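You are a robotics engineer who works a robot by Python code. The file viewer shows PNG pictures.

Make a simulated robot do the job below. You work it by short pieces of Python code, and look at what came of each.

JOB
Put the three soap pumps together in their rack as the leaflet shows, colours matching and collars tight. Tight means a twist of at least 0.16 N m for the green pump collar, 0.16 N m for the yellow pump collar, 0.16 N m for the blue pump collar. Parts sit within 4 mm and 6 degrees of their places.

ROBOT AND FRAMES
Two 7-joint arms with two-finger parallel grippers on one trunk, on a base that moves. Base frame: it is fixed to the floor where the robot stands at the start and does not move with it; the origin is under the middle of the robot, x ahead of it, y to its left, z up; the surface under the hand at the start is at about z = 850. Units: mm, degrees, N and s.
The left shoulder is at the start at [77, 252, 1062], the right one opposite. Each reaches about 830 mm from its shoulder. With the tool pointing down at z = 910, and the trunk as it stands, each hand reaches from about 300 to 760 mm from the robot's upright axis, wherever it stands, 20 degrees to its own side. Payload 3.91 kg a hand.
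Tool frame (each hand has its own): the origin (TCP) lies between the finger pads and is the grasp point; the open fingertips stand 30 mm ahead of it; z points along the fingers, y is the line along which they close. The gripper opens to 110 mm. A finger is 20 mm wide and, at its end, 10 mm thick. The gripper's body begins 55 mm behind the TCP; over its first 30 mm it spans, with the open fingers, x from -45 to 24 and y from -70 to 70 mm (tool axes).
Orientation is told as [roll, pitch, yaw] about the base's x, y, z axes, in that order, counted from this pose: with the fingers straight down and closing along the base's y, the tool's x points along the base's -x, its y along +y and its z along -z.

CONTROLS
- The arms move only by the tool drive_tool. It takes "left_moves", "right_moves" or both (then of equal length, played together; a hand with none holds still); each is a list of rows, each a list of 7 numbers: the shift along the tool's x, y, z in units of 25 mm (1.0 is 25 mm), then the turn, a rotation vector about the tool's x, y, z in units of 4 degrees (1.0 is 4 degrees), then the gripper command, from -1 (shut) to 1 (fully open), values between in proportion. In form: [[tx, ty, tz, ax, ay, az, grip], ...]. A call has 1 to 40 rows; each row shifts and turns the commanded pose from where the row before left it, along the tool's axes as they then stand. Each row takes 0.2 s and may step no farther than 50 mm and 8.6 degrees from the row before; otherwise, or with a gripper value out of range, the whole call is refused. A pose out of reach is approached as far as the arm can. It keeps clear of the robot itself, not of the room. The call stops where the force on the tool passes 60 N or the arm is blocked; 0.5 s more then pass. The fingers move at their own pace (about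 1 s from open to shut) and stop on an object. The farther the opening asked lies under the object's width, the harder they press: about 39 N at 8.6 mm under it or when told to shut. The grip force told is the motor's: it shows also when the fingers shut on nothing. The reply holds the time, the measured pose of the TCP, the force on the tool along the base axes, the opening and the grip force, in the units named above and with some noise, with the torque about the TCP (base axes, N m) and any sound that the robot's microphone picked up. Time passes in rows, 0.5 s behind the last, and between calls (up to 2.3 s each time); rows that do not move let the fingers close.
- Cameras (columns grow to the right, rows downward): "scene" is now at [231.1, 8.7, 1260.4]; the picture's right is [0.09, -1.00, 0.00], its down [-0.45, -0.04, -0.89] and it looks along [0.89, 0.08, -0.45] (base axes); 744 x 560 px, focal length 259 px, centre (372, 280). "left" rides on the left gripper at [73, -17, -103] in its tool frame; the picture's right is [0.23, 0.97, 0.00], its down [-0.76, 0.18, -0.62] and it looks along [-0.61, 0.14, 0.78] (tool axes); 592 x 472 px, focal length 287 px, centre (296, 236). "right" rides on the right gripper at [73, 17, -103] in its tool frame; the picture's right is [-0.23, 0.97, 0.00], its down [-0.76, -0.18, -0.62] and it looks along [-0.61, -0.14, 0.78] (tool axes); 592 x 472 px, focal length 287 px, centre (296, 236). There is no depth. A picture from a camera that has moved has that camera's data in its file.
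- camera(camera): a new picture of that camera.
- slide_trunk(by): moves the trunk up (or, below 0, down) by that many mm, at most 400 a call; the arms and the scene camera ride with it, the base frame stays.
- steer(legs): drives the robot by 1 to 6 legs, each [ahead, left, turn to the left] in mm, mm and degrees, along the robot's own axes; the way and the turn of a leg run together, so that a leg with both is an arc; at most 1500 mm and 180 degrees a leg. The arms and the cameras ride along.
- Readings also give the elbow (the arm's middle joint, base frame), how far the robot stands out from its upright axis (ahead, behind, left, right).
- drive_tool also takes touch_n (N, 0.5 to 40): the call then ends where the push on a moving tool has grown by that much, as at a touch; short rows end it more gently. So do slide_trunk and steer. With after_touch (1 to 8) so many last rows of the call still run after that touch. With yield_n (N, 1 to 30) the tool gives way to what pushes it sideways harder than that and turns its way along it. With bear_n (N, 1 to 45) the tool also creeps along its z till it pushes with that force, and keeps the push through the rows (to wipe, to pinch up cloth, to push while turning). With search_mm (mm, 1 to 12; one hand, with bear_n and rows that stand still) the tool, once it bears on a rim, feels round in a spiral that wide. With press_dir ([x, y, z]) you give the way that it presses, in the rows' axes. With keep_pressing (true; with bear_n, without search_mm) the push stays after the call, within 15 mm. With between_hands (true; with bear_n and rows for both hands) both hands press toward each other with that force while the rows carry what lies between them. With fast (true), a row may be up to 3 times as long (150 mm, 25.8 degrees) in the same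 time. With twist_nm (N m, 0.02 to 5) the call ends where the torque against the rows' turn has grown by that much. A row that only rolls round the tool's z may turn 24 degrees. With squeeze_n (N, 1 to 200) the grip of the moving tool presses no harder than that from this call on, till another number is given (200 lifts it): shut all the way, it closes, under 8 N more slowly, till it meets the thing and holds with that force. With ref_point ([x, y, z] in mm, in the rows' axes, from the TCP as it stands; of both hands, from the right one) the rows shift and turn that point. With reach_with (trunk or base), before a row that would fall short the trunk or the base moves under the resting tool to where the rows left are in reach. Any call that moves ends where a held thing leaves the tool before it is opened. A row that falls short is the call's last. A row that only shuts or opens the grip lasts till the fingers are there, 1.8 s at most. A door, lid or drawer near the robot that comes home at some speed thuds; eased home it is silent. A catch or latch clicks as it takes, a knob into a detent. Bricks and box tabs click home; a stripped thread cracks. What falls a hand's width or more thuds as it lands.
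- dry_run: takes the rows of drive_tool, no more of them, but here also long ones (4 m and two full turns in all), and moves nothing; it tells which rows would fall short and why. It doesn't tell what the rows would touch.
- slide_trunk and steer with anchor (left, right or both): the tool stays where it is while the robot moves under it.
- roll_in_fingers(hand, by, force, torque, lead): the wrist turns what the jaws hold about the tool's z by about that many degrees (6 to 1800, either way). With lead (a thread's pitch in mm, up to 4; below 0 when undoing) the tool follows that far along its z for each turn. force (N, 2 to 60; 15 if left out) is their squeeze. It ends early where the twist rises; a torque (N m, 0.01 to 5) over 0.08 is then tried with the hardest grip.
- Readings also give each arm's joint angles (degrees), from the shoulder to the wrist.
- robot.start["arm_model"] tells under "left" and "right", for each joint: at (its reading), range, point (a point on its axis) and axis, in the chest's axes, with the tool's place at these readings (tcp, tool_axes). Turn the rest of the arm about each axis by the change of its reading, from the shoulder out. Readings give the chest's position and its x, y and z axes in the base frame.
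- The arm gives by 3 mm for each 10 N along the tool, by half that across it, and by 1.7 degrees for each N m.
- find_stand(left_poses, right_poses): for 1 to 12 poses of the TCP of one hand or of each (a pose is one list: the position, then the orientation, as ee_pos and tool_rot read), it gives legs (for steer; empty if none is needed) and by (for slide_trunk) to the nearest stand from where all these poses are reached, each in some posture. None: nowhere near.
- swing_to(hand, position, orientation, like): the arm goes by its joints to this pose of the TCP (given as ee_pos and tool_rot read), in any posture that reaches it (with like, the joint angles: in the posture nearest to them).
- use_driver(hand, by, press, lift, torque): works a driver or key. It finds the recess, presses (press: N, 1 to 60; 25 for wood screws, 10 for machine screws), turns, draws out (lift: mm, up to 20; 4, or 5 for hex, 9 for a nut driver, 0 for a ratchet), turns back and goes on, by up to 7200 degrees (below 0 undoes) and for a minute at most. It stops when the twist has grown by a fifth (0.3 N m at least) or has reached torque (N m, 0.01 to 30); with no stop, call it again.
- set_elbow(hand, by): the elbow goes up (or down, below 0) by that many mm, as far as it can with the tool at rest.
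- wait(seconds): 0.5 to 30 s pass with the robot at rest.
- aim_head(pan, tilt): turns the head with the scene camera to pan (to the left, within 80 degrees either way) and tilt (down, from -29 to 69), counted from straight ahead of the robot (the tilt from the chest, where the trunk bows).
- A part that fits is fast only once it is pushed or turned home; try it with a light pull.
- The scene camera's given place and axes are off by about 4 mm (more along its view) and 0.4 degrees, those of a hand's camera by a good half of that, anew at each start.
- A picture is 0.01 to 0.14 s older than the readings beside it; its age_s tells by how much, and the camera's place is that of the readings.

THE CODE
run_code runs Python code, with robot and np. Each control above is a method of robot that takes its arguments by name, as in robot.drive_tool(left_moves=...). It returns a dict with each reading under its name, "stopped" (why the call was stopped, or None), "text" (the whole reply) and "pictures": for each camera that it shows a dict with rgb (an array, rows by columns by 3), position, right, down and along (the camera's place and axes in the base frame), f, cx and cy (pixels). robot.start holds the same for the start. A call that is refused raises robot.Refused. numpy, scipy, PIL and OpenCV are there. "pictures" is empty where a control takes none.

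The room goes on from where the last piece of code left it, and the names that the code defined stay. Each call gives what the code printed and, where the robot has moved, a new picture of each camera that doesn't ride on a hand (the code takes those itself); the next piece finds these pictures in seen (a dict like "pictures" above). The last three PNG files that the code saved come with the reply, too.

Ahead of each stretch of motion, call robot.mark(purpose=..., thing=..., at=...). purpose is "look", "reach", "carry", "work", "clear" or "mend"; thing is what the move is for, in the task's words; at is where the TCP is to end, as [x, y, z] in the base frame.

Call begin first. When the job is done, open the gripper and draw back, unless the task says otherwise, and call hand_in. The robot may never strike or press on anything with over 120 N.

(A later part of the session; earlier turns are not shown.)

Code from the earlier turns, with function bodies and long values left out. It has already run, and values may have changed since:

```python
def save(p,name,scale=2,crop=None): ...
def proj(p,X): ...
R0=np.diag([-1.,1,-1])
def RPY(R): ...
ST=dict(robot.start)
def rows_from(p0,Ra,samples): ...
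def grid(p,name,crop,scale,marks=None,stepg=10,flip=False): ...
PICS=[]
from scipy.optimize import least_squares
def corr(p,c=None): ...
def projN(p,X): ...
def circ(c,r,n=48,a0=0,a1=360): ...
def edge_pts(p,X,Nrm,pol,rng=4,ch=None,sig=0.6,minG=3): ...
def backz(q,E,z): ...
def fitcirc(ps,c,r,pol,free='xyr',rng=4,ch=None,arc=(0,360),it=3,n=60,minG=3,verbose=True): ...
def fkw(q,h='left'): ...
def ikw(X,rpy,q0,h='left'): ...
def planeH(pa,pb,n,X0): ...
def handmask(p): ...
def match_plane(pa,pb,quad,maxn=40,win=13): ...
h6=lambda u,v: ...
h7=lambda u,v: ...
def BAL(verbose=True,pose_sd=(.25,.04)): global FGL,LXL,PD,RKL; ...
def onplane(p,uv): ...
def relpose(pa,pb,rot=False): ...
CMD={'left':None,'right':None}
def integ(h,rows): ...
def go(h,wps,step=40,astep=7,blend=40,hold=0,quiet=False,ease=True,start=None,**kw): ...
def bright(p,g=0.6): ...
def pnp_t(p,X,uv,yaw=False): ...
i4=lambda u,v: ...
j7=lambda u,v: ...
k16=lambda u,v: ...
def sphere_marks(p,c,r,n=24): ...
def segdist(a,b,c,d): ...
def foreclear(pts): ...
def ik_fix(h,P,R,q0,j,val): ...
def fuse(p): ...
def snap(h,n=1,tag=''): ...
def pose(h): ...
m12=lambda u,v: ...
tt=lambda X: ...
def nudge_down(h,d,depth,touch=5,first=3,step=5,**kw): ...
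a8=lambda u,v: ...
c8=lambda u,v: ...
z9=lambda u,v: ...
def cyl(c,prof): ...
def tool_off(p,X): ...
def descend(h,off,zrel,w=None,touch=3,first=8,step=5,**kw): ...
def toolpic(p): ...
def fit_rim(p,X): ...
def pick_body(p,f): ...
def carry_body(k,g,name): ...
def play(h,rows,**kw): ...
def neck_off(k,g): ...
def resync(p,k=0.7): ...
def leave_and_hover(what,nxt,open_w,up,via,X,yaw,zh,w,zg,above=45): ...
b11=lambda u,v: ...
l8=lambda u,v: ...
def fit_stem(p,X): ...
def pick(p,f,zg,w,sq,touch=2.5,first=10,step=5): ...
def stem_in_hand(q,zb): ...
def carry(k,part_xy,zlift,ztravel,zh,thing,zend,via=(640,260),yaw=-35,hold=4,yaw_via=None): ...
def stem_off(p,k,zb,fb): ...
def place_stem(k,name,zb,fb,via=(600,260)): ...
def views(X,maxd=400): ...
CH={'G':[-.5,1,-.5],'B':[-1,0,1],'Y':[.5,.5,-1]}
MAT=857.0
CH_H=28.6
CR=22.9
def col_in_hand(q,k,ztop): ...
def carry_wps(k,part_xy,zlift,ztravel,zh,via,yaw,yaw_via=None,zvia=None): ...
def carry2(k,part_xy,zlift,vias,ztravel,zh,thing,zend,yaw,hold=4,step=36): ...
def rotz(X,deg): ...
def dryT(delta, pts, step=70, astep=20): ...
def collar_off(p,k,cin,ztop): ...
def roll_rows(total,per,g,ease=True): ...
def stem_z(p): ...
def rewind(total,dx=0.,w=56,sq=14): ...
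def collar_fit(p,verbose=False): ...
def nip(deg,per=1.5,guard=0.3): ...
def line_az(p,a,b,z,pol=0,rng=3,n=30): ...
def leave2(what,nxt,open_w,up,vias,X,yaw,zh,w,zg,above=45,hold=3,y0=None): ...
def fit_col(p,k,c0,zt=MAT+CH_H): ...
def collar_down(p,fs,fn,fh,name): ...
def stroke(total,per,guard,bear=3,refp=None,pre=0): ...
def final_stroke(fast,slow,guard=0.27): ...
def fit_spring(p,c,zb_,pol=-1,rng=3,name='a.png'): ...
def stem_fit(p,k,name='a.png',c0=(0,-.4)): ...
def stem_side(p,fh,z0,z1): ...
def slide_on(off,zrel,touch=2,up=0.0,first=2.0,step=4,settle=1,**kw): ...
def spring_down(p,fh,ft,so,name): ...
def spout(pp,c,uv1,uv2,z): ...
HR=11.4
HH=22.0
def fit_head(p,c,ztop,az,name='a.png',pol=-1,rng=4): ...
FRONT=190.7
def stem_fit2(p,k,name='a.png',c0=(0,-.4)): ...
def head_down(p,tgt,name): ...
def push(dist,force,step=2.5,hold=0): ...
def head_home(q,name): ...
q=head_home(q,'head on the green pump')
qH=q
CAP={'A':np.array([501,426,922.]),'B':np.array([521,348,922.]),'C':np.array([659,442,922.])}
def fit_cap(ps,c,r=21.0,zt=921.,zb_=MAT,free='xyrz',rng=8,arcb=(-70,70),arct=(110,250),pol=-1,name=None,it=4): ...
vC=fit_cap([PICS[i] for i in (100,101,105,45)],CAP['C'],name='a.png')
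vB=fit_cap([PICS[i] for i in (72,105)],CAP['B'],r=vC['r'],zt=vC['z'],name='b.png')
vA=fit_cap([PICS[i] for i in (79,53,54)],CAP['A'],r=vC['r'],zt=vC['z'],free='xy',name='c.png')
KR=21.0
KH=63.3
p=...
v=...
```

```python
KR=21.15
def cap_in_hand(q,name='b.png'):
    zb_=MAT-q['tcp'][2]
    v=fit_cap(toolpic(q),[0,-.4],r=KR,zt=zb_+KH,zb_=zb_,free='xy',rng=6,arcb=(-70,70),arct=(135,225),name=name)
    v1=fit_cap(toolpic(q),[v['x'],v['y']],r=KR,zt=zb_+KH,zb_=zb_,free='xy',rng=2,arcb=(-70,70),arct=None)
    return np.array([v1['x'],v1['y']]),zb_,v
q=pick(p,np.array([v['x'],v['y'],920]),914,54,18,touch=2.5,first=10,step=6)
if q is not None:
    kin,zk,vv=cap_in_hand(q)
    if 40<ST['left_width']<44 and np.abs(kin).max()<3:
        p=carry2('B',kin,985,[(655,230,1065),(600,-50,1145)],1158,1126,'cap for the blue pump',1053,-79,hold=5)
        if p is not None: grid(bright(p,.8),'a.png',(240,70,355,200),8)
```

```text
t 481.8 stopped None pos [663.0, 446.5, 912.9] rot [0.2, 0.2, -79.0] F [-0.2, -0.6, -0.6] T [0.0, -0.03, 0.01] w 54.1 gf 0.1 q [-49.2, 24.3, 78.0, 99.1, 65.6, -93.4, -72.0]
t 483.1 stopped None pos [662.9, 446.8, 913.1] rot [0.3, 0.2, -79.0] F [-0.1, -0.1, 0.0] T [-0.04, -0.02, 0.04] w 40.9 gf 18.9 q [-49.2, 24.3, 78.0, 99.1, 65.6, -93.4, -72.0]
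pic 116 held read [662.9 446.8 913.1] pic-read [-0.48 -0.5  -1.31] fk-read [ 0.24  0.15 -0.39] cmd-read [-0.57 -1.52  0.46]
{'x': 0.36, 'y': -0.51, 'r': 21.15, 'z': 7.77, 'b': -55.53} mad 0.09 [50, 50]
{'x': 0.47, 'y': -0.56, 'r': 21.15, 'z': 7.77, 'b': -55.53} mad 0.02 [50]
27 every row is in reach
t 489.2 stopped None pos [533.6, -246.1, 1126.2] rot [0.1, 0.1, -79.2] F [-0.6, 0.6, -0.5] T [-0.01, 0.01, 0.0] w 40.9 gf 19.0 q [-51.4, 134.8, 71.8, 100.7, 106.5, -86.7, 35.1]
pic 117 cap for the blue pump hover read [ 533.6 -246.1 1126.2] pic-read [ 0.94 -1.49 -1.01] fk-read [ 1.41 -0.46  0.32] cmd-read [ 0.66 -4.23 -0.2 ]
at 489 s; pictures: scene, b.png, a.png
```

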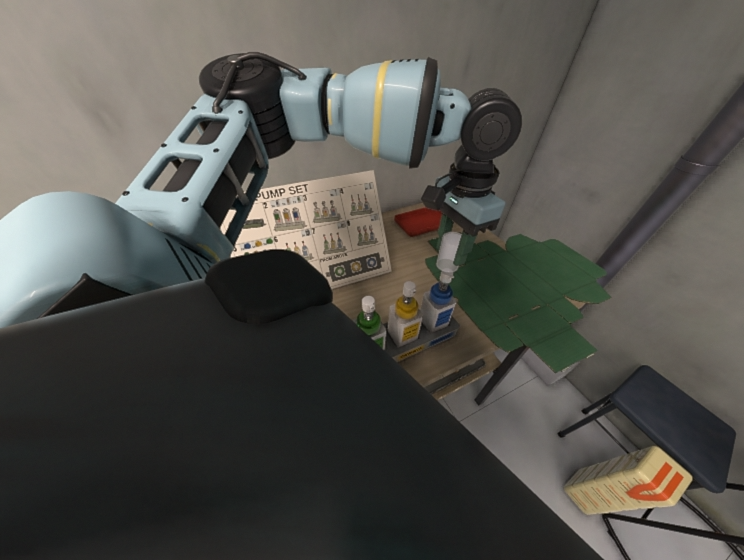

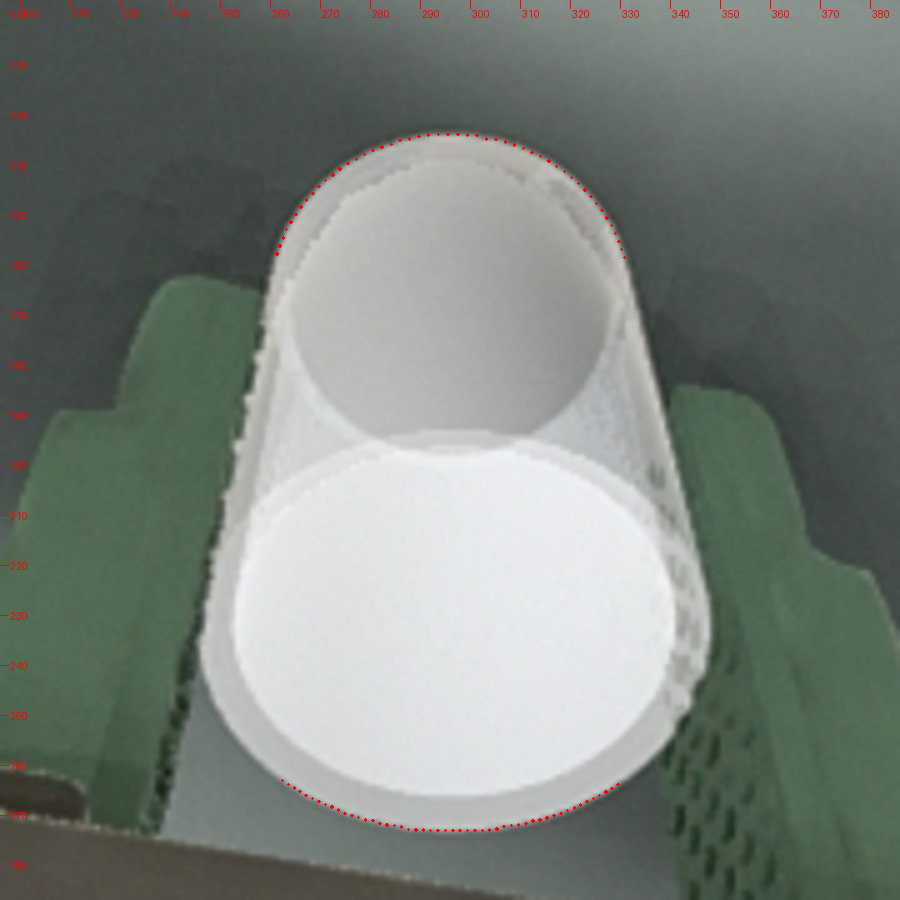

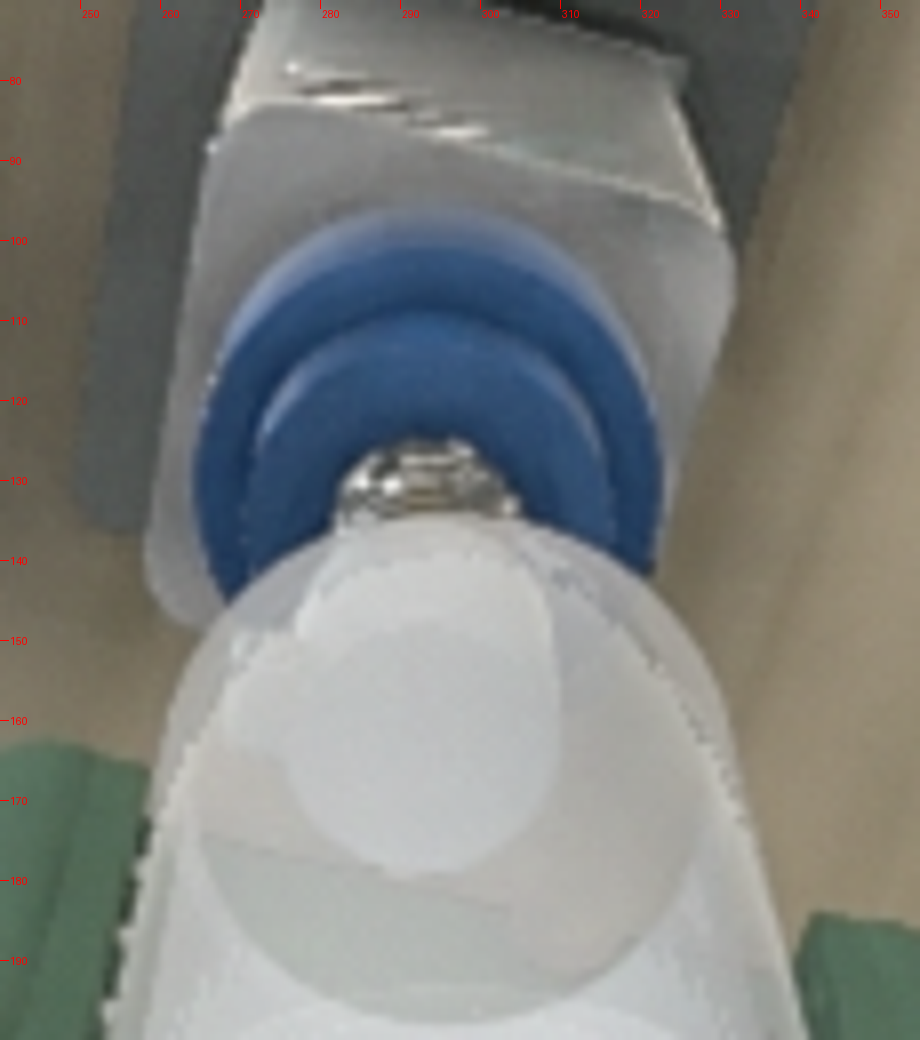

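```python
HTOP=1052.0
def cap_off(p,k,name='a.png'):
    tp=toolpic(p);zt=p['tcp'][2];q=corr(tp)
    fb1,Eb=fitcirc(tp,[kin[0]+1,kin[1],1005.5-CH_H-zt],CR,-1,free='xy',rng=9,arc=(-70,70),ch=CH[k],verbose=False)
    fb1,Eb=fitcirc(tp,fb1[:3],CR,-1,free='xy',rng=3,arc=(-70,70),ch=CH[k])
    fu,Eu=fitcirc(tp,[fb1[0],fb1[1],1005.5-9.6-zt],CR,0,free='xy',rng=2,arc=(-90,90))
    fh,Eh=fitcirc(tp,[fu[0],fu[1],HTOP-.4-zt],HR,0,free='xy',rng=3,arc=(70,230),minG=.5)
    v1=fit_cap(tp,kin,r=KR,zt=zk+KH,zb_=zk,free='xy',rng=2,arcb=(-60,60),arct=None,pol=0)
    grid(bright(p,.9),name,(240,80,355,210),8,marks=Eb+Eu+Eh+[projN(q,circ([v1['x'],v1['y'],zk],18.5,72))])
    return fb1,fu,fh,np.array([v1['x'],v1['y']])
fb1,fu,fh,k2=cap_off(p,'B',name='b.png')
tgt=(fb1[:2]+2*fu[:2])/3+[0,-.4]
off=p['Rt']@R0@np.r_[tgt-kin,0];lag=CMD['left'][0]-p['tcp'];off[:2]-=0.45*np.clip(lag[:2],-4,4);print(off,lag)
if np.hypot(*off[:2])<6:
    a,R_=CMD['left'];dz=p['tcp'][2]+zk-1056
    r=play('left',rows_from(a,R_,[(a+off*.45-[0,0,dz*.3],R_,-1),(a+off*.85-[0,0,dz*.65],R_,-1),(a+off-[0,0,dz*.9],R_,-1),(a+off-[0,0,dz],R_,-1),(a+off-[0,0,dz],R_,-1)]),touch_n=3)
    p2=snap('left',tag='cap over head');fb1,fu,fh,k2=cap_off(p2,'B')
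```

```text
circle [   4.43   -2.08 -149.07   22.9 ] n [59] mad 0.172
circle [   3.56   -1.79 -130.07   22.9 ] n [60] mad 0.113
circle [  4.91  -1.61 -74.37  11.4 ] n [54] mad 0.126
{'x': 0.63, 'y': -0.57, 'r': 21.15, 'z': 7.77, 'b': -55.53} mad 0.07 [49]
[-1.   -2.03 -0.01] [-0.13 -3.58  0.03]
t 490.4 stopped None pos [533.1, -249.9, 1111.6] rot [0.1, 0.1, -79.2] F [-0.2, -0.3, 0.1] T [-0.03, 0.01, -0.01] w 40.9 gf 19.5 q [-52.6, 135.2, 70.8, 101.0, 105.4, -84.8, 35.5]
pic 118 cap over head read [ 533.1 -249.9 1111.6] pic-read [-0.29  0.85 -1.42] fk-read [ 0.37  0.71 -0.53] cmd-read [ 0.16 -2.46 -0.05]
circle [   2.53    0.02 -134.05   22.9 ] n [55] mad 0.144
circle [   1.81    0.11 -115.05   22.9 ] n [60] mad 0.212
circle [  3.41   0.23 -59.35  11.4 ] n [58] mad 0.077
{'x': 0.59, 'y': -0.57, 'r': 21.15, 'z': 7.77, 'b': -55.53} mad 0.04 [49]
at 490 s; pictures: scene, b.png, a.png
```

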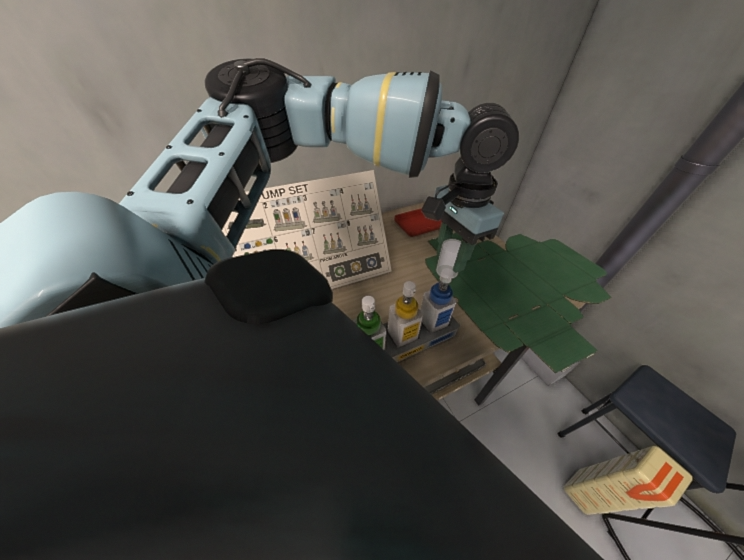

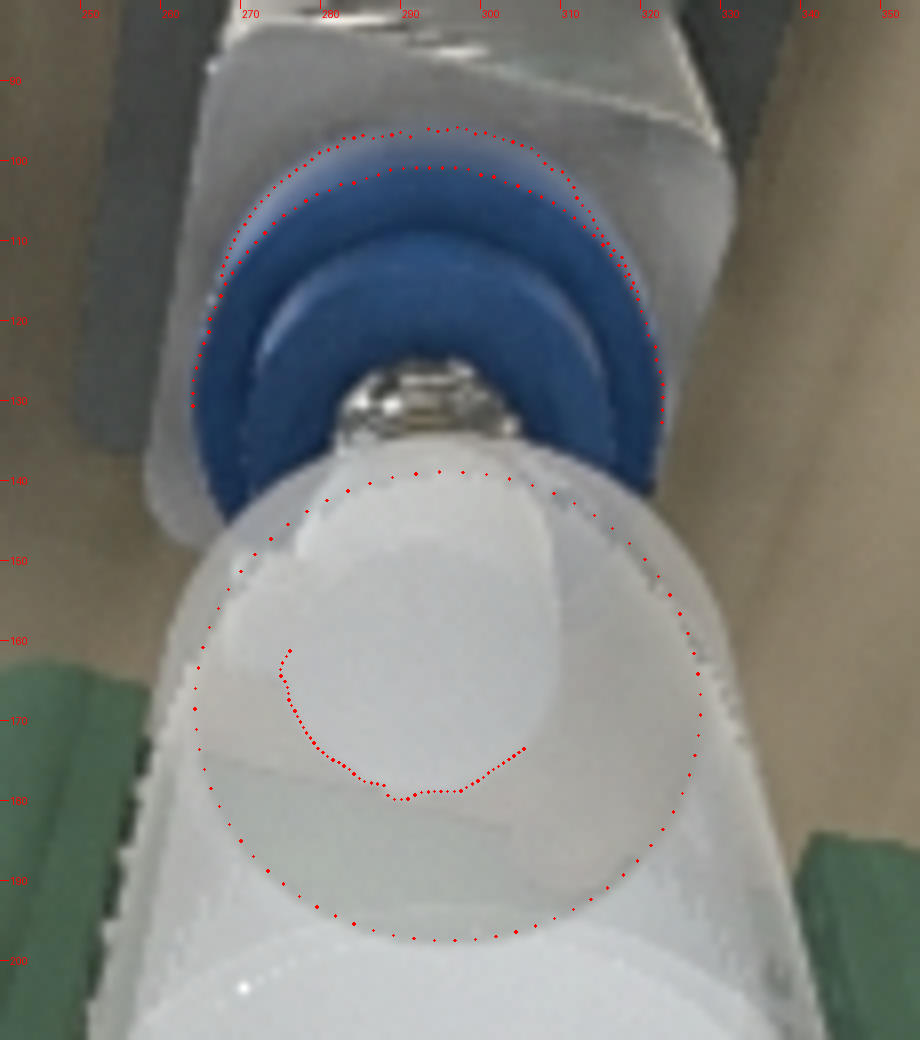

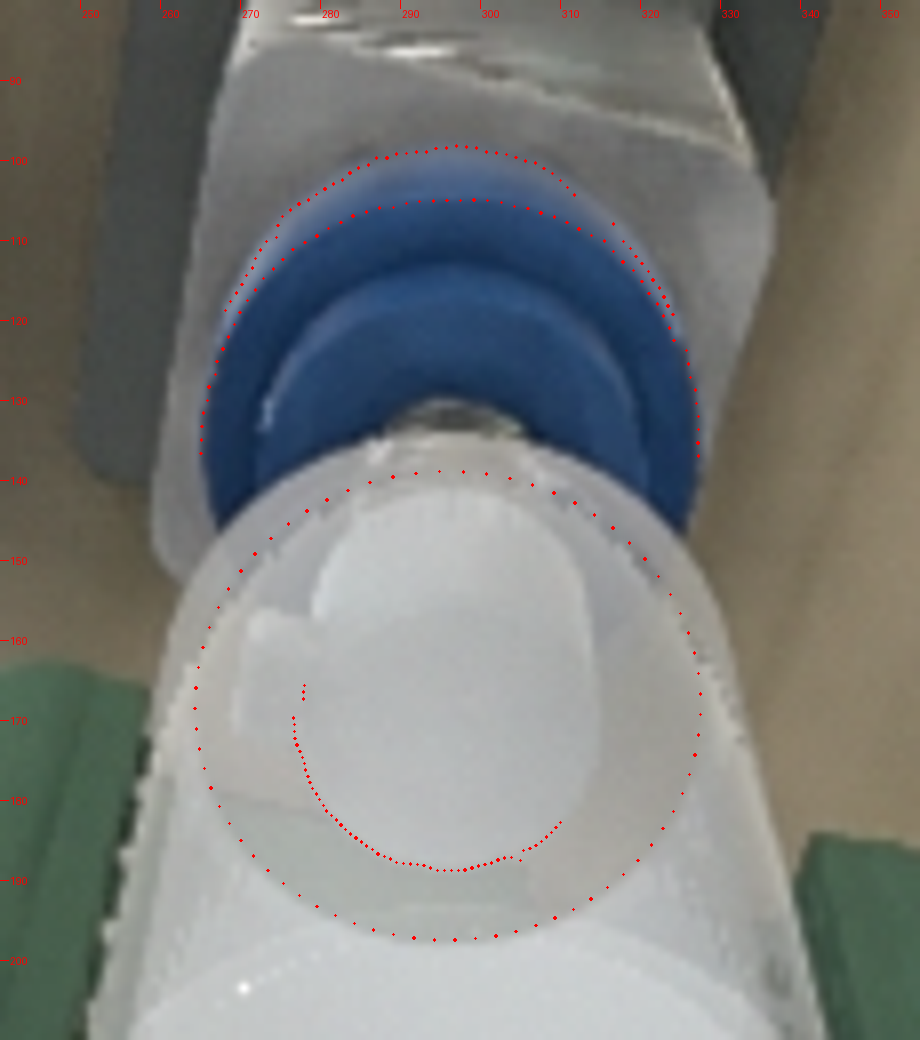

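```python
tp=toolpic(p2);zt=p2['tcp'][2]
fhb,E=fitcirc(tp,[2.1,0.1,1030-zt],HR,0,free='xy',rng=2.5,arc=(-50,50),minG=.5)
off=p2['Rt']@R0@np.r_[np.array([2.15,-0.2])-np.array([0.55,-0.56]),0]
r=slide_on(off,p2['tcp'][2]+zk-996+3,touch=2.5,first=2,step=4,settle=0)
q=snap('left',tag='cap on blue');grid(bright(q,.9),'a.png',(230,90,370,280),5);print(q['tcp'],'cap bottom',q['tcp'][2]+zk);print([l for l in r['text'].split('\n') if not l.startswith('right')][16:])
```

```text
circle [  0.88   0.11 -80.95  11.4 ] n [29] mad 0.164
t 495.0 stopped stopped in row 19 (left hand): the force on the tool changed by as much as was asked; the commanded pose now lies on the row's line, as far along as the tool got pos [532.6, -251.1, 1050.6] rot [0.2, 0.1, -79.2] F [0.2, 0.9, 1.1] T [-0.01, -0.04, -0.02] w 40.9 gf 18.7 q [-54.8, 136.5, 63.7, 101.8, 102.5, -76.1, 36.1]
pic 119 cap on blue read [ 532.6 -251.1 1050.6] pic-read [ 0.38  0.24 -0.22] fk-read [ 1.87 -1.03  0.73] cmd-read [ 1.31 -2.77  0.17]
[ 533.35 -251.36 1050.77] cap bottom 995.2405344861949
['stops so far: 1, the hardest at 65 N', "stopped in row 19 (left hand): the force on the tool changed by as much as was asked; the commanded pose now lies on the row's line, as far along as the tool got"]
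at 495 s; pictures: scene, a.png
```

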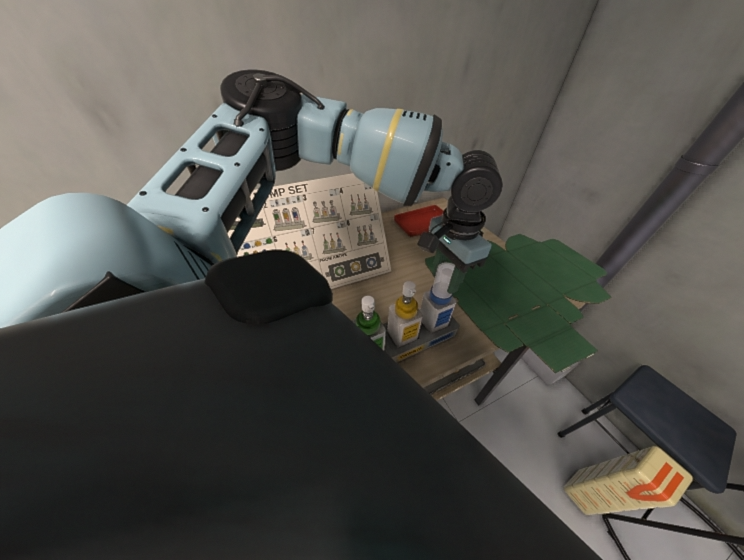

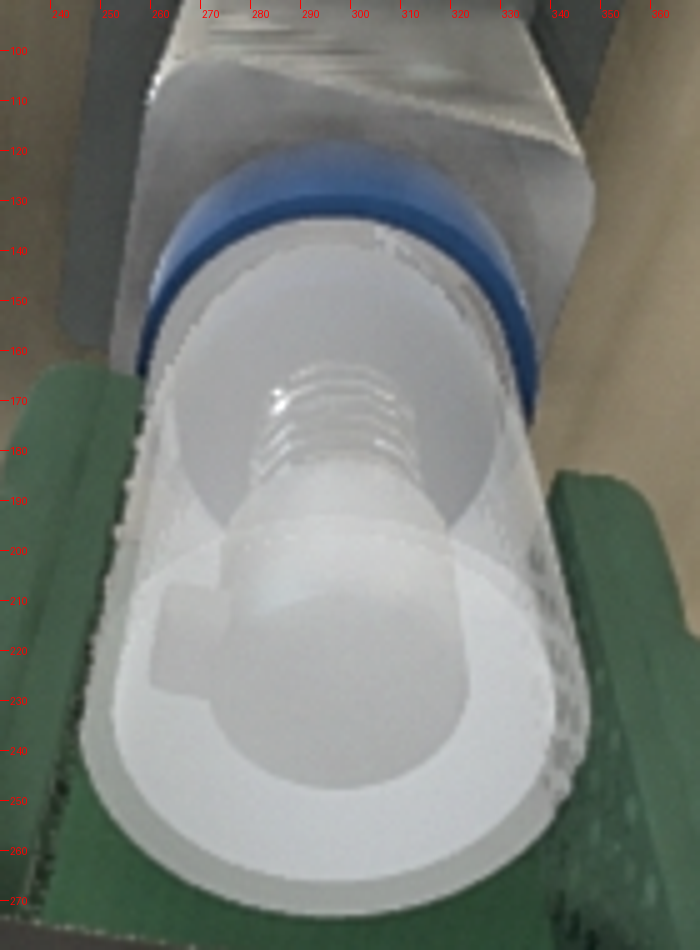

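```python
f_,E=fitcirc(toolpic(PICS[59]),[-1.58,-.35,-14],CR,0,free='z',rng=3,arc=(-60,60));print('step height',-4.25-f_[2])
robot.mark(purpose='work',thing='cap on the blue pump',at=[float(x) for x in q['tcp']])
r=push(7,10,step=1.75)
q2=snap('left',tag='cap pressed');grid(bright(q2,.9),'a.png',(230,90,370,280),5);print(q2['tcp'],'cap bottom',q2['tcp'][2]+zk)
print(np.abs(q2['rgb'].astype(float)-q['rgb'])[100:280,240:350].mean())
```

```text
circle [ -1.58  -0.35 -15.79  22.9 ] n [57] mad 0.116
step height 11.541910503619091
t 496.4 stopped stopped in row 4 (left hand): the force on the tool changed by as much as was asked; the commanded pose now lies on the row's line, as far along as the tool got pos [532.5, -251.1, 1050.6] rot [0.2, 0.1, -79.2] F [-0.4, 0.2, 0.4] T [0.0, -0.03, 0.03] w 40.9 gf 19.1 q [-54.6, 136.5, 63.5, 101.8, 102.6, -75.9, 36.1]
['head pan, tilt: [48.0, 44.9]', 'stops so far: 1, the hardest at 65 N', "stopped in row 4 (left hand): the force on the tool changed by as much as was asked; the commanded pose now lies on the row's line, as far along as the tool got"]
pic 120 cap pressed read [ 532.5 -251.1 1050.6] pic-read [ 0.34  0.22 -0.19] fk-read [ 2.13 -1.17  1.05] cmd-read [ 1.41 -2.77  0.29]
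[ 533.32 -251.42 1050.89] cap bottom 995.3536115011751
11.375353535353536
at 496 s; pictures: scene, a.png
```

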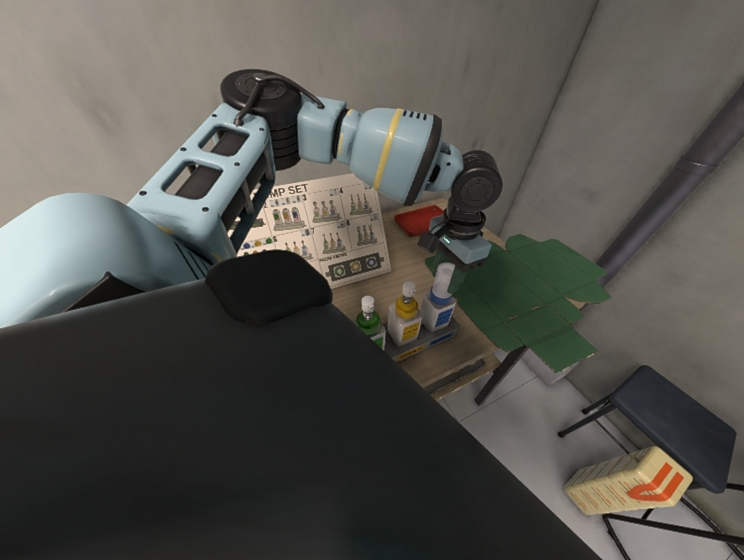

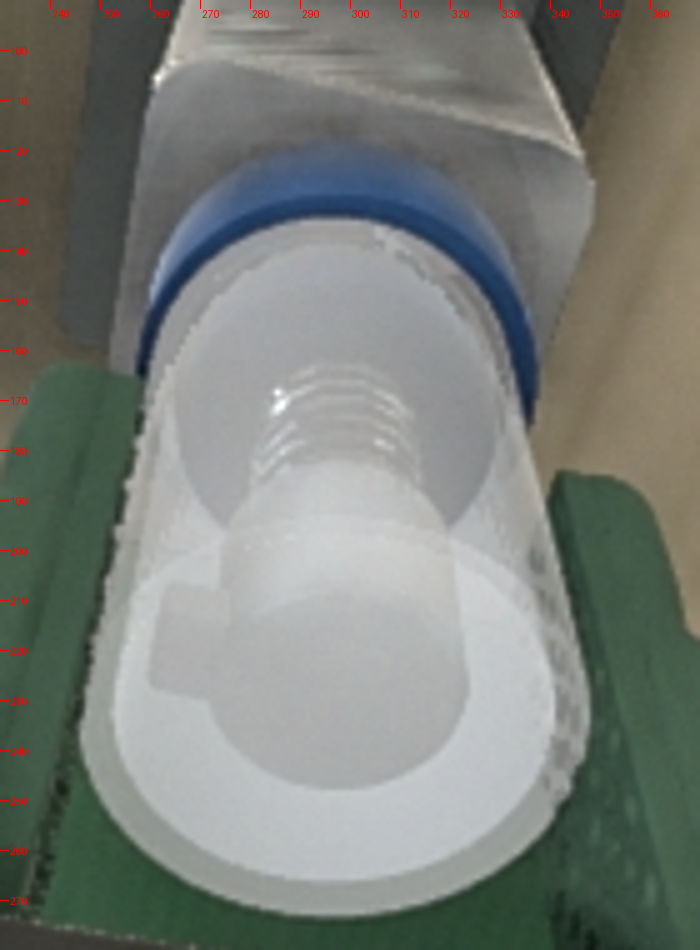

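```python
def cap_check(q2,k,name='a.png',yaw_sp=None):
    tp=toolpic(q2)
    v1=fit_cap(tp,kin,r=KR,zt=zk+KH,zb_=zk,free='xy',rng=2,arcb=(-75,75),arct=None,pol=0)
    fu,Eu=fitcirc(tp,[v1['x'],v1['y'],zk],CR,0,free='xy',rng=1.5,arc=(-80,80))
    fb1,Eb=fitcirc(tp,[v1['x'],v1['y'],zk-17.1],CR,-1,free='xy',rng=3,arc=(-65,65),ch=CH[k])
    zt=zk+1052-995.3
    fh,Eh=fitcirc(tp,[v1['x'],v1['y'],zt],HR,+1,free='xyz',rng=3,arc=(125,270),minG=1)
    az=FRONT-RPY(q2['Rt'])[2]
    q=corr(tp);d=np.array([np.cos(np.radians(az)),np.sin(np.radians(az)),0]);n=np.array([-d[1],d[0],0]);cc=np.array([fh[0],fh[1],fh[2]-1.8])
    box=np.array([cc+d*a+n*b for a,b in [(t,s*4.5) for t in np.linspace(11,16.7,8) for s in (1,-1)]+[(16.7,t) for t in np.linspace(-4.5,4.5,10)]])
    grid(bright(q2,1.4),name,(240,110,360,280),7,marks=Eu+Eb+Eh+[projN(q,box)])
cap_check(q2,'B')
```

```text
{'x': 0.25, 'y': -0.5, 'r': 21.15, 'z': 7.77, 'b': -55.53} mad 0.04 [50]
circle [ -0.73  -0.05 -55.53  22.9 ] n [59] mad 0.167
circle [ -0.77  -0.32 -72.63  22.9 ] n [58] mad 0.097
circle [ 2.52  0.68 -1.57 11.4 ] n [60] mad 0.035
at 496 s; pictures: a.png
```

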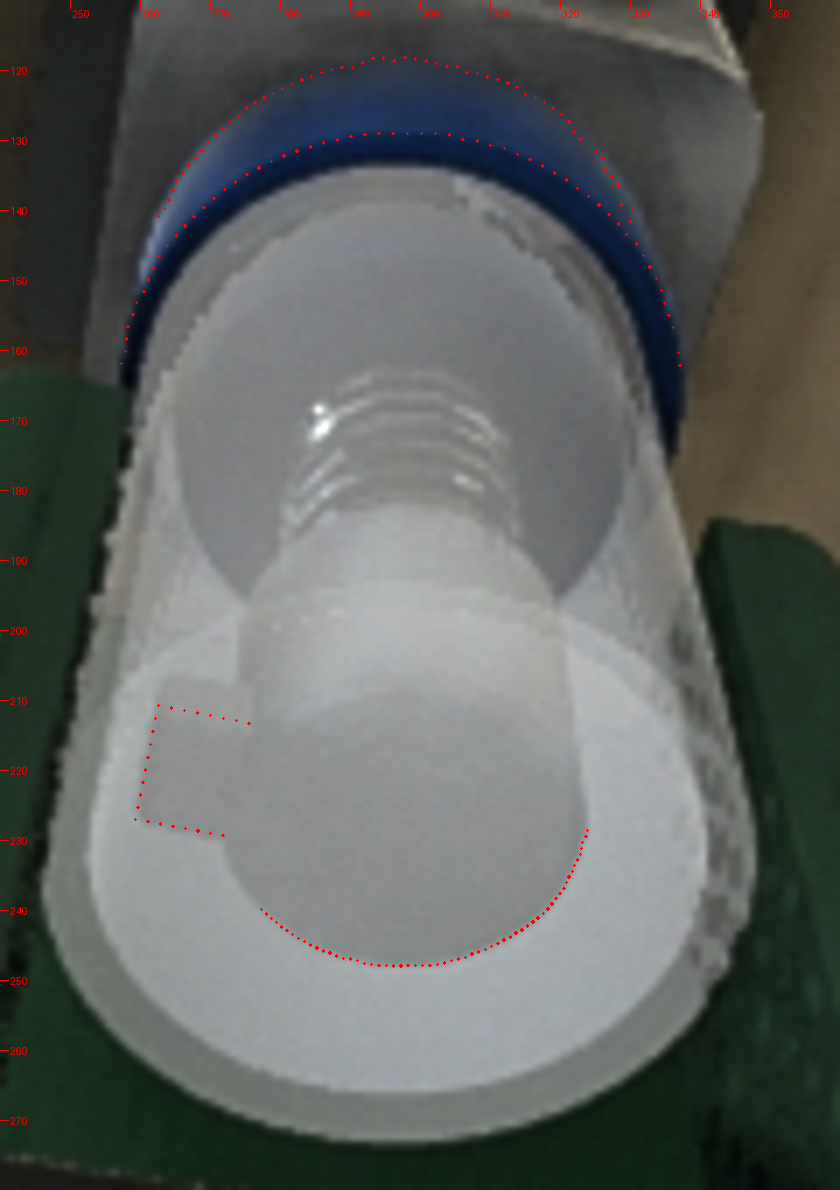

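```python
def head_ends(pp,ztop,c):
    tp=toolpic(pp)
    fa,Ea=fitcirc(tp,[c[0],c[1],ztop],HR,0,free='xy',rng=2.5,arc=(130,235),minG=.5,verbose=False)
    fn,En=fitcirc(tp,[fa[0],fa[1],ztop],HR,0,free='xy',rng=2.5,arc=(-45,45),minG=.4,verbose=False)
    fb_,Eb=fitcirc(tp,[fa[0]-.5,fa[1],ztop-HH+.4],HR,0,free='xy',rng=3,arc=(-50,50),minG=.4,verbose=False)
    print('far top',fa[:2],'near top',fn[:2],'near bottom',fb_[:2]);return Ea+En+Eb
for pp,z,c in [(PICS[101],-14.3,(0.3,-.3)),(PICS[104],-14.3,(0.3,-.3)),(q2,1.0,(0.7,0.2)),(q2,2.5,(-.3,0)),(p2,-59.4,(3,0.2))]:
    E=head_ends(pp,z,c)
    if pp is q2: grid(bright(q2,1.6),'a.png',(250,150,345,260),9,marks=E)
grid(bright(p2,1.6),'b.png',(250,110,345,210),9,marks=E)
```

```text
far top [ 0.24 -0.36] near top [ 0.07 -0.29] near bottom [ 0.59 -0.2 ]
far top [-0.32 -0.35] near top [ 0.29 -0.38] near bottom [-0.18 -1.71]
far top [0.33 0.11] near top [0.55 0.11] near bottom [1.14 0.17]
far top [-0.95 -0.23] near top [-0.37 -0.13] near bottom [-2.29  0.9 ]
far top [3.45 0.23] near top [3.35 2.46] near bottom [3.96 0.35]
at 496 s; pictures: a.png, b.png
```

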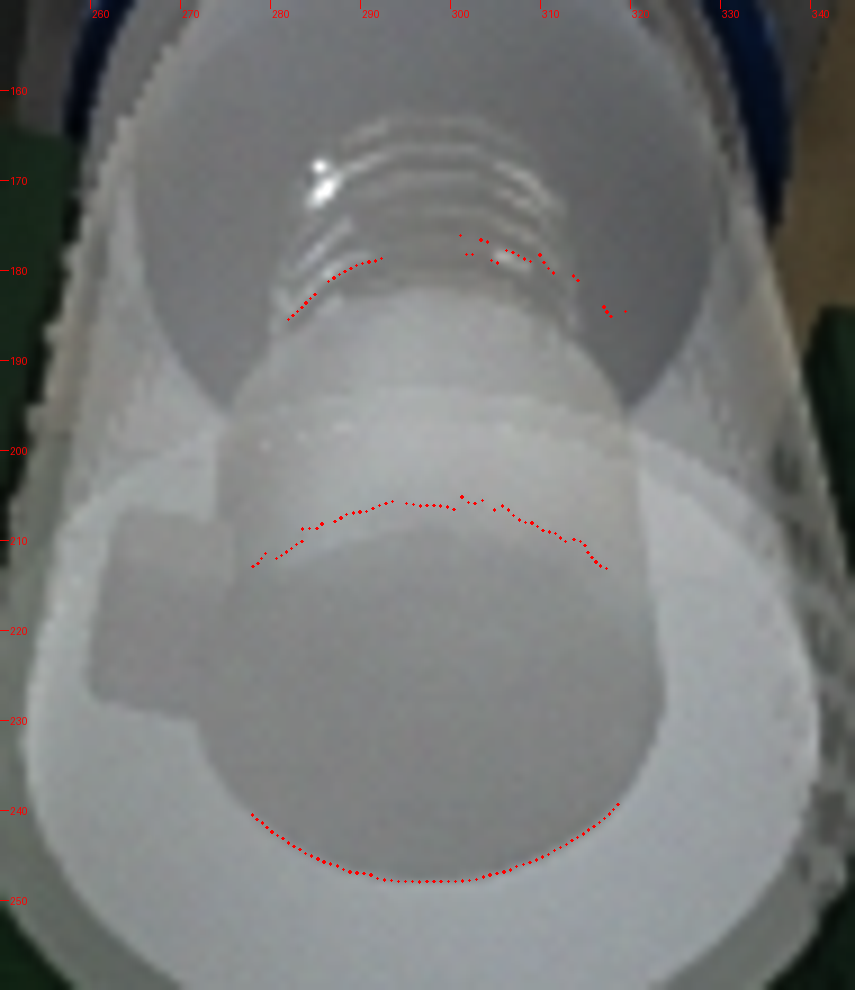

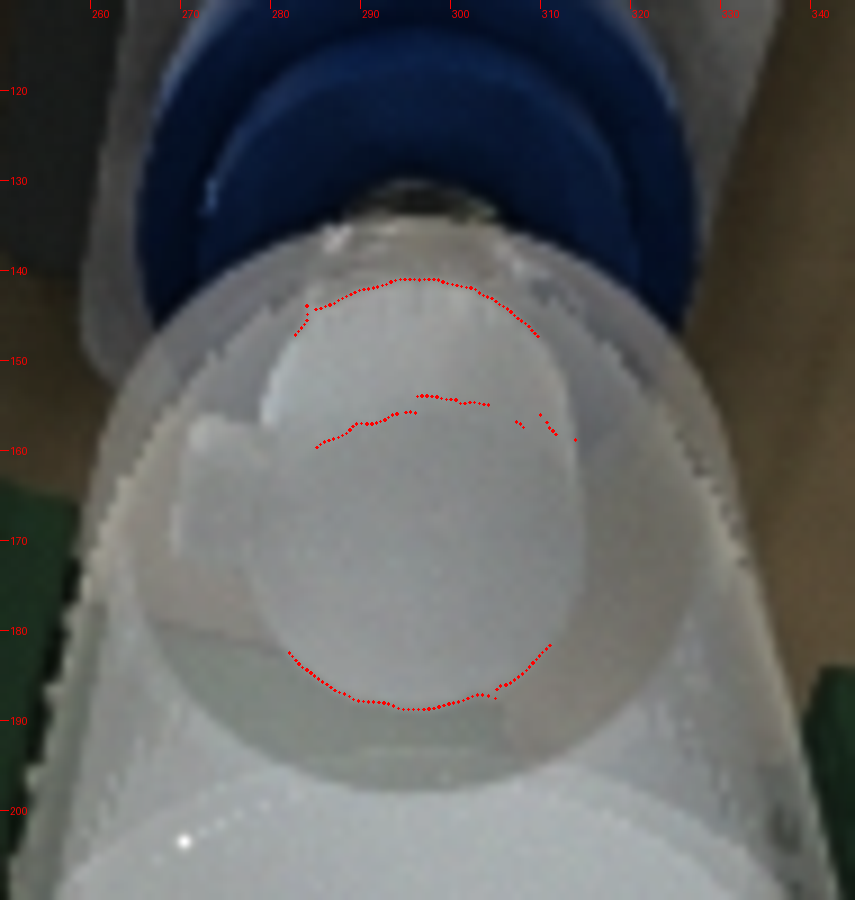

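```python
resync(q2,.7)
p=leave2('cap on the blue pump','cap for the yellow pump',58,1118,[(610,-60,1105),(645,160,1060),(585,315,1018)],CAP['B'],-79,962,60,914,above=36,hold=4)
if p is not None:
    save(bright(p,.8),'c.png');v=fit_cap(p,CAP['B'],r=KR,zt=MAT+KH,free='xyr',rng=7,name='a.png')
```

```text
23 every row is in reach
t 496.9 stopped None pos [533.1, -251.3, 1050.2] rot [0.2, 0.1, -79.1] F [-0.3, 0.1, -0.5] T [0.0, 0.03, 0.0] w 58.4 gf 0.0 q [-54.7, 136.5, 63.5, 101.7, 102.5, -75.9, 36.0]
t 502.2 stopped None pos [523.9, 348.5, 962.2] rot [0.0, -0.1, -79.0] F [0.0, -0.2, -0.1] T [-0.02, -0.01, -0.03] w 58.9 gf 0.1 q [-55.8, 4.2, 79.8, 138.0, 70.4, -99.0, -54.9]
pic 121 hover cap for the yellow pump read [523.9 348.5 962.2] pic-read [-1.08 -0.57 -0.16] fk-read [-0.22  0.19 -0.62] cmd-read [ 1.01  0.18 -0.2 ]
{'x': 524.74, 'y': 348.16, 'r': 21.24, 'z': 920.3, 'b': 857.0} mad 0.05 [50, 50]
at 502 s; pictures: scene, c.png, a.png
```

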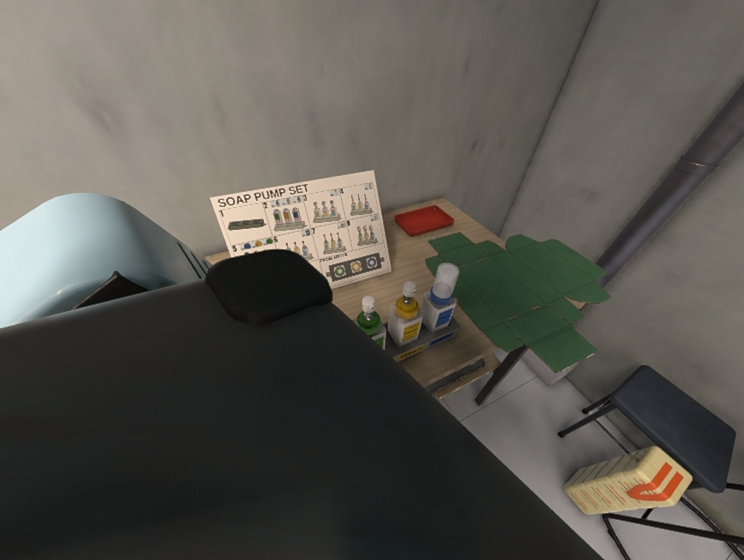

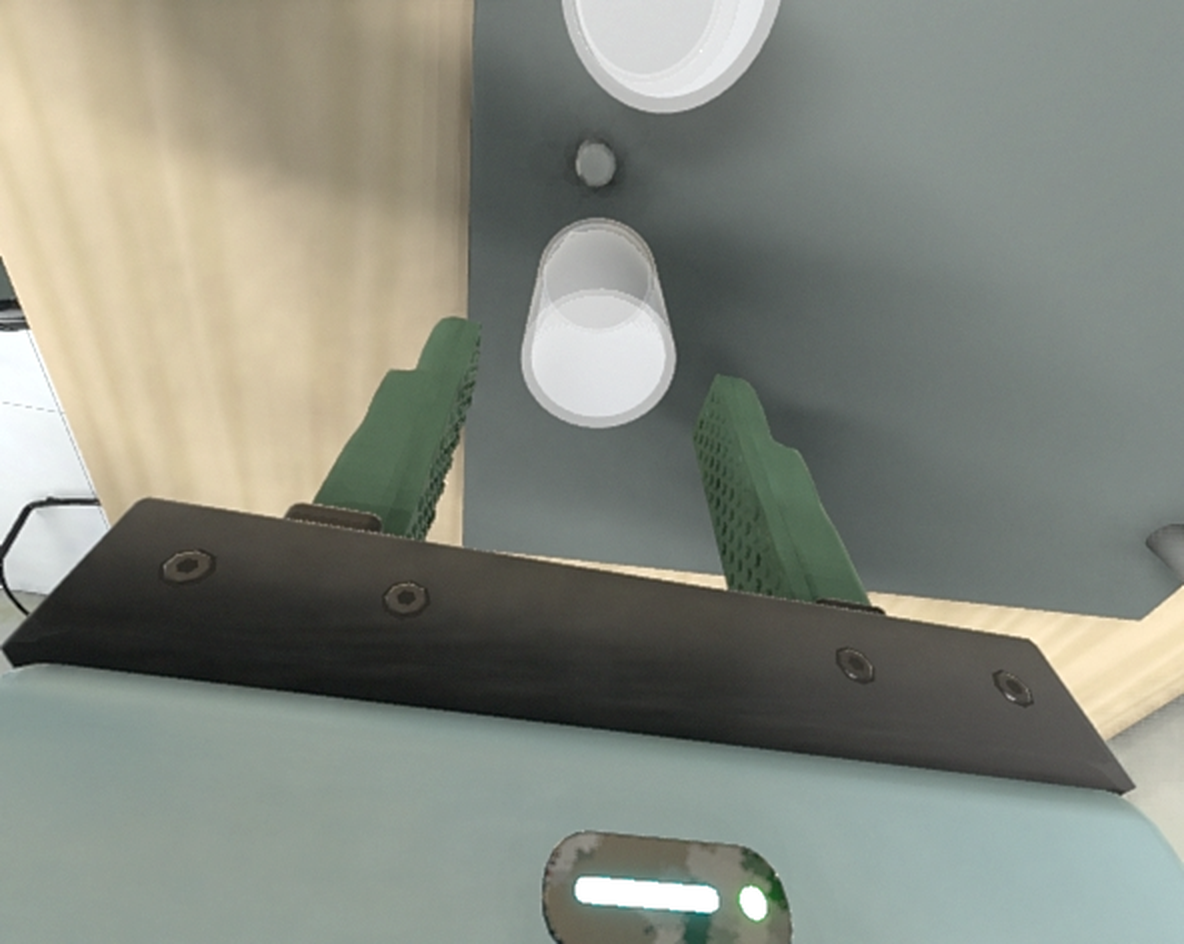

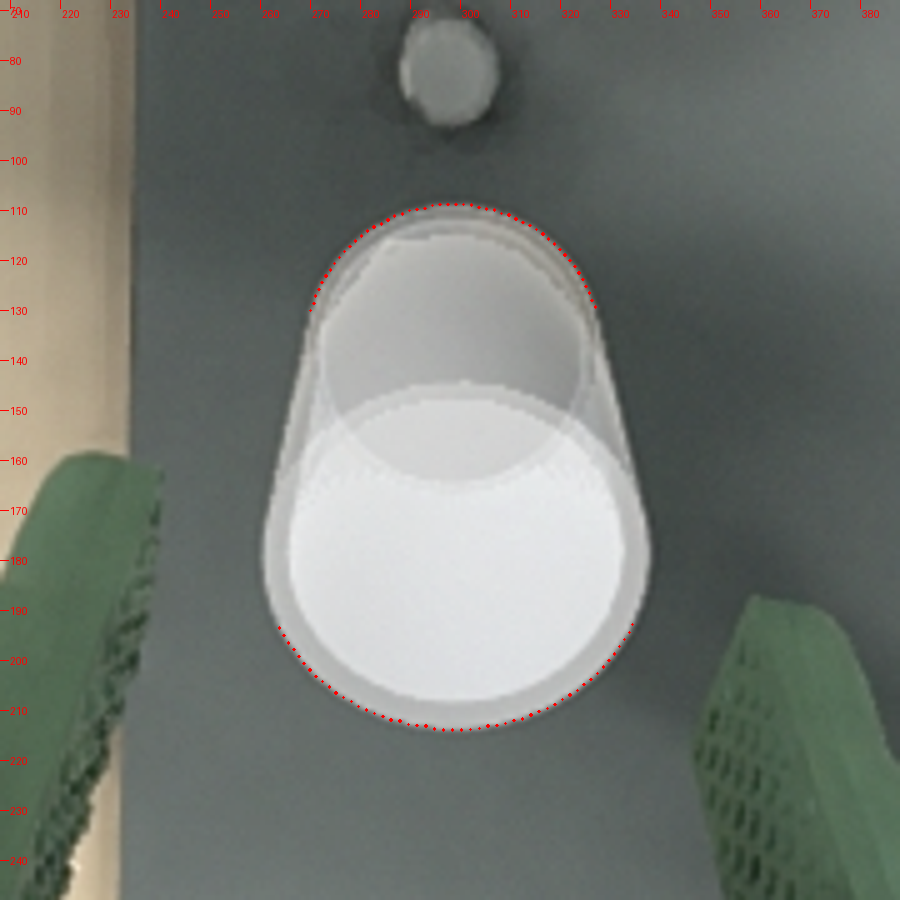

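```python
q=pick(p,np.array([v['x'],v['y'],920]),914,54,18,touch=2.5,first=10,step=6)
if q is not None:
    kin,zk,vv=cap_in_hand(q)
    if 40<ST['left_width']<44 and np.abs(kin).max()<3:
        p=carry2('Y',kin,968,[(600,290,1030),(645,130,1090),(590,-30,1148)],1158,1062-zk,'cap for the yellow pump',995-zk,-79,hold=5)
        if p is not None: fb1,fu,fh,k2=cap_off(p,'Y');print(CMD['left'][0]-p['tcp'])
```

```text
t 504.7 stopped None pos [527.2, 347.4, 914.0] rot [0.0, -0.1, -79.0] F [-0.1, 0.1, 0.2] T [0.0, -0.02, -0.01] w 54.0 gf 0.1 q [-52.1, 3.2, 71.9, 134.1, 61.9, -95.1, -57.4]
t 505.8 stopped None pos [526.9, 348.6, 914.2] rot [0.0, -0.1, -79.0] F [0.0, 0.0, 0.1] T [0.01, -0.02, 0.03] w 41.6 gf 15.5 q [-52.2, 3.1, 71.8, 134.2, 61.9, -95.0, -57.4]
pic 122 held read [526.9 348.6 914.2] pic-read [-0.1  -0.26 -1.77] fk-read [-1.19 -0.48 -0.79] cmd-read [-0.56 -0.11 -0.14]
{'x': -0.65, 'y': -0.2, 'r': 21.15, 'z': 6.95, 'b': -56.35} mad 0.05 [50, 50]
{'x': -0.61, 'y': -0.16, 'r': 21.15, 'z': 6.95, 'b': -56.35} mad 0.03 [50]
24 every row is in reach
t 511.2 stopped None pos [515.6, -167.2, 1118.0] rot [0.0, -0.1, -79.0] F [0.5, -0.6, 0.1] T [-0.02, 0.06, -0.03] w 41.6 gf 15.3 q [-50.1, 123.0, 73.1, 119.2, 104.4, -87.6, 42.6]
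pic 123 cap for the yellow pump hover read [ 515.6 -167.2 1118. ] pic-read [1.03 0.01 0.13] fk-read [-0.61  0.02  0.18] cmd-read [1.27 2.13 0.35]
circle [  -2.44    0.56 -141.2    22.9 ] n [60] mad 0.093
circle [  -3.38    0.9  -122.2    22.9 ] n [53] mad 0.245
circle [ -2.57   2.4  -66.5   11.4 ] n [57] mad 0.316
{'x': -0.46, 'y': -0.13, 'r': 21.15, 'z': 6.95, 'b': -56.35} mad 0.05 [40]
[1.13 2.12 0.25]
at 511 s; pictures: scene, b.png, a.png
```

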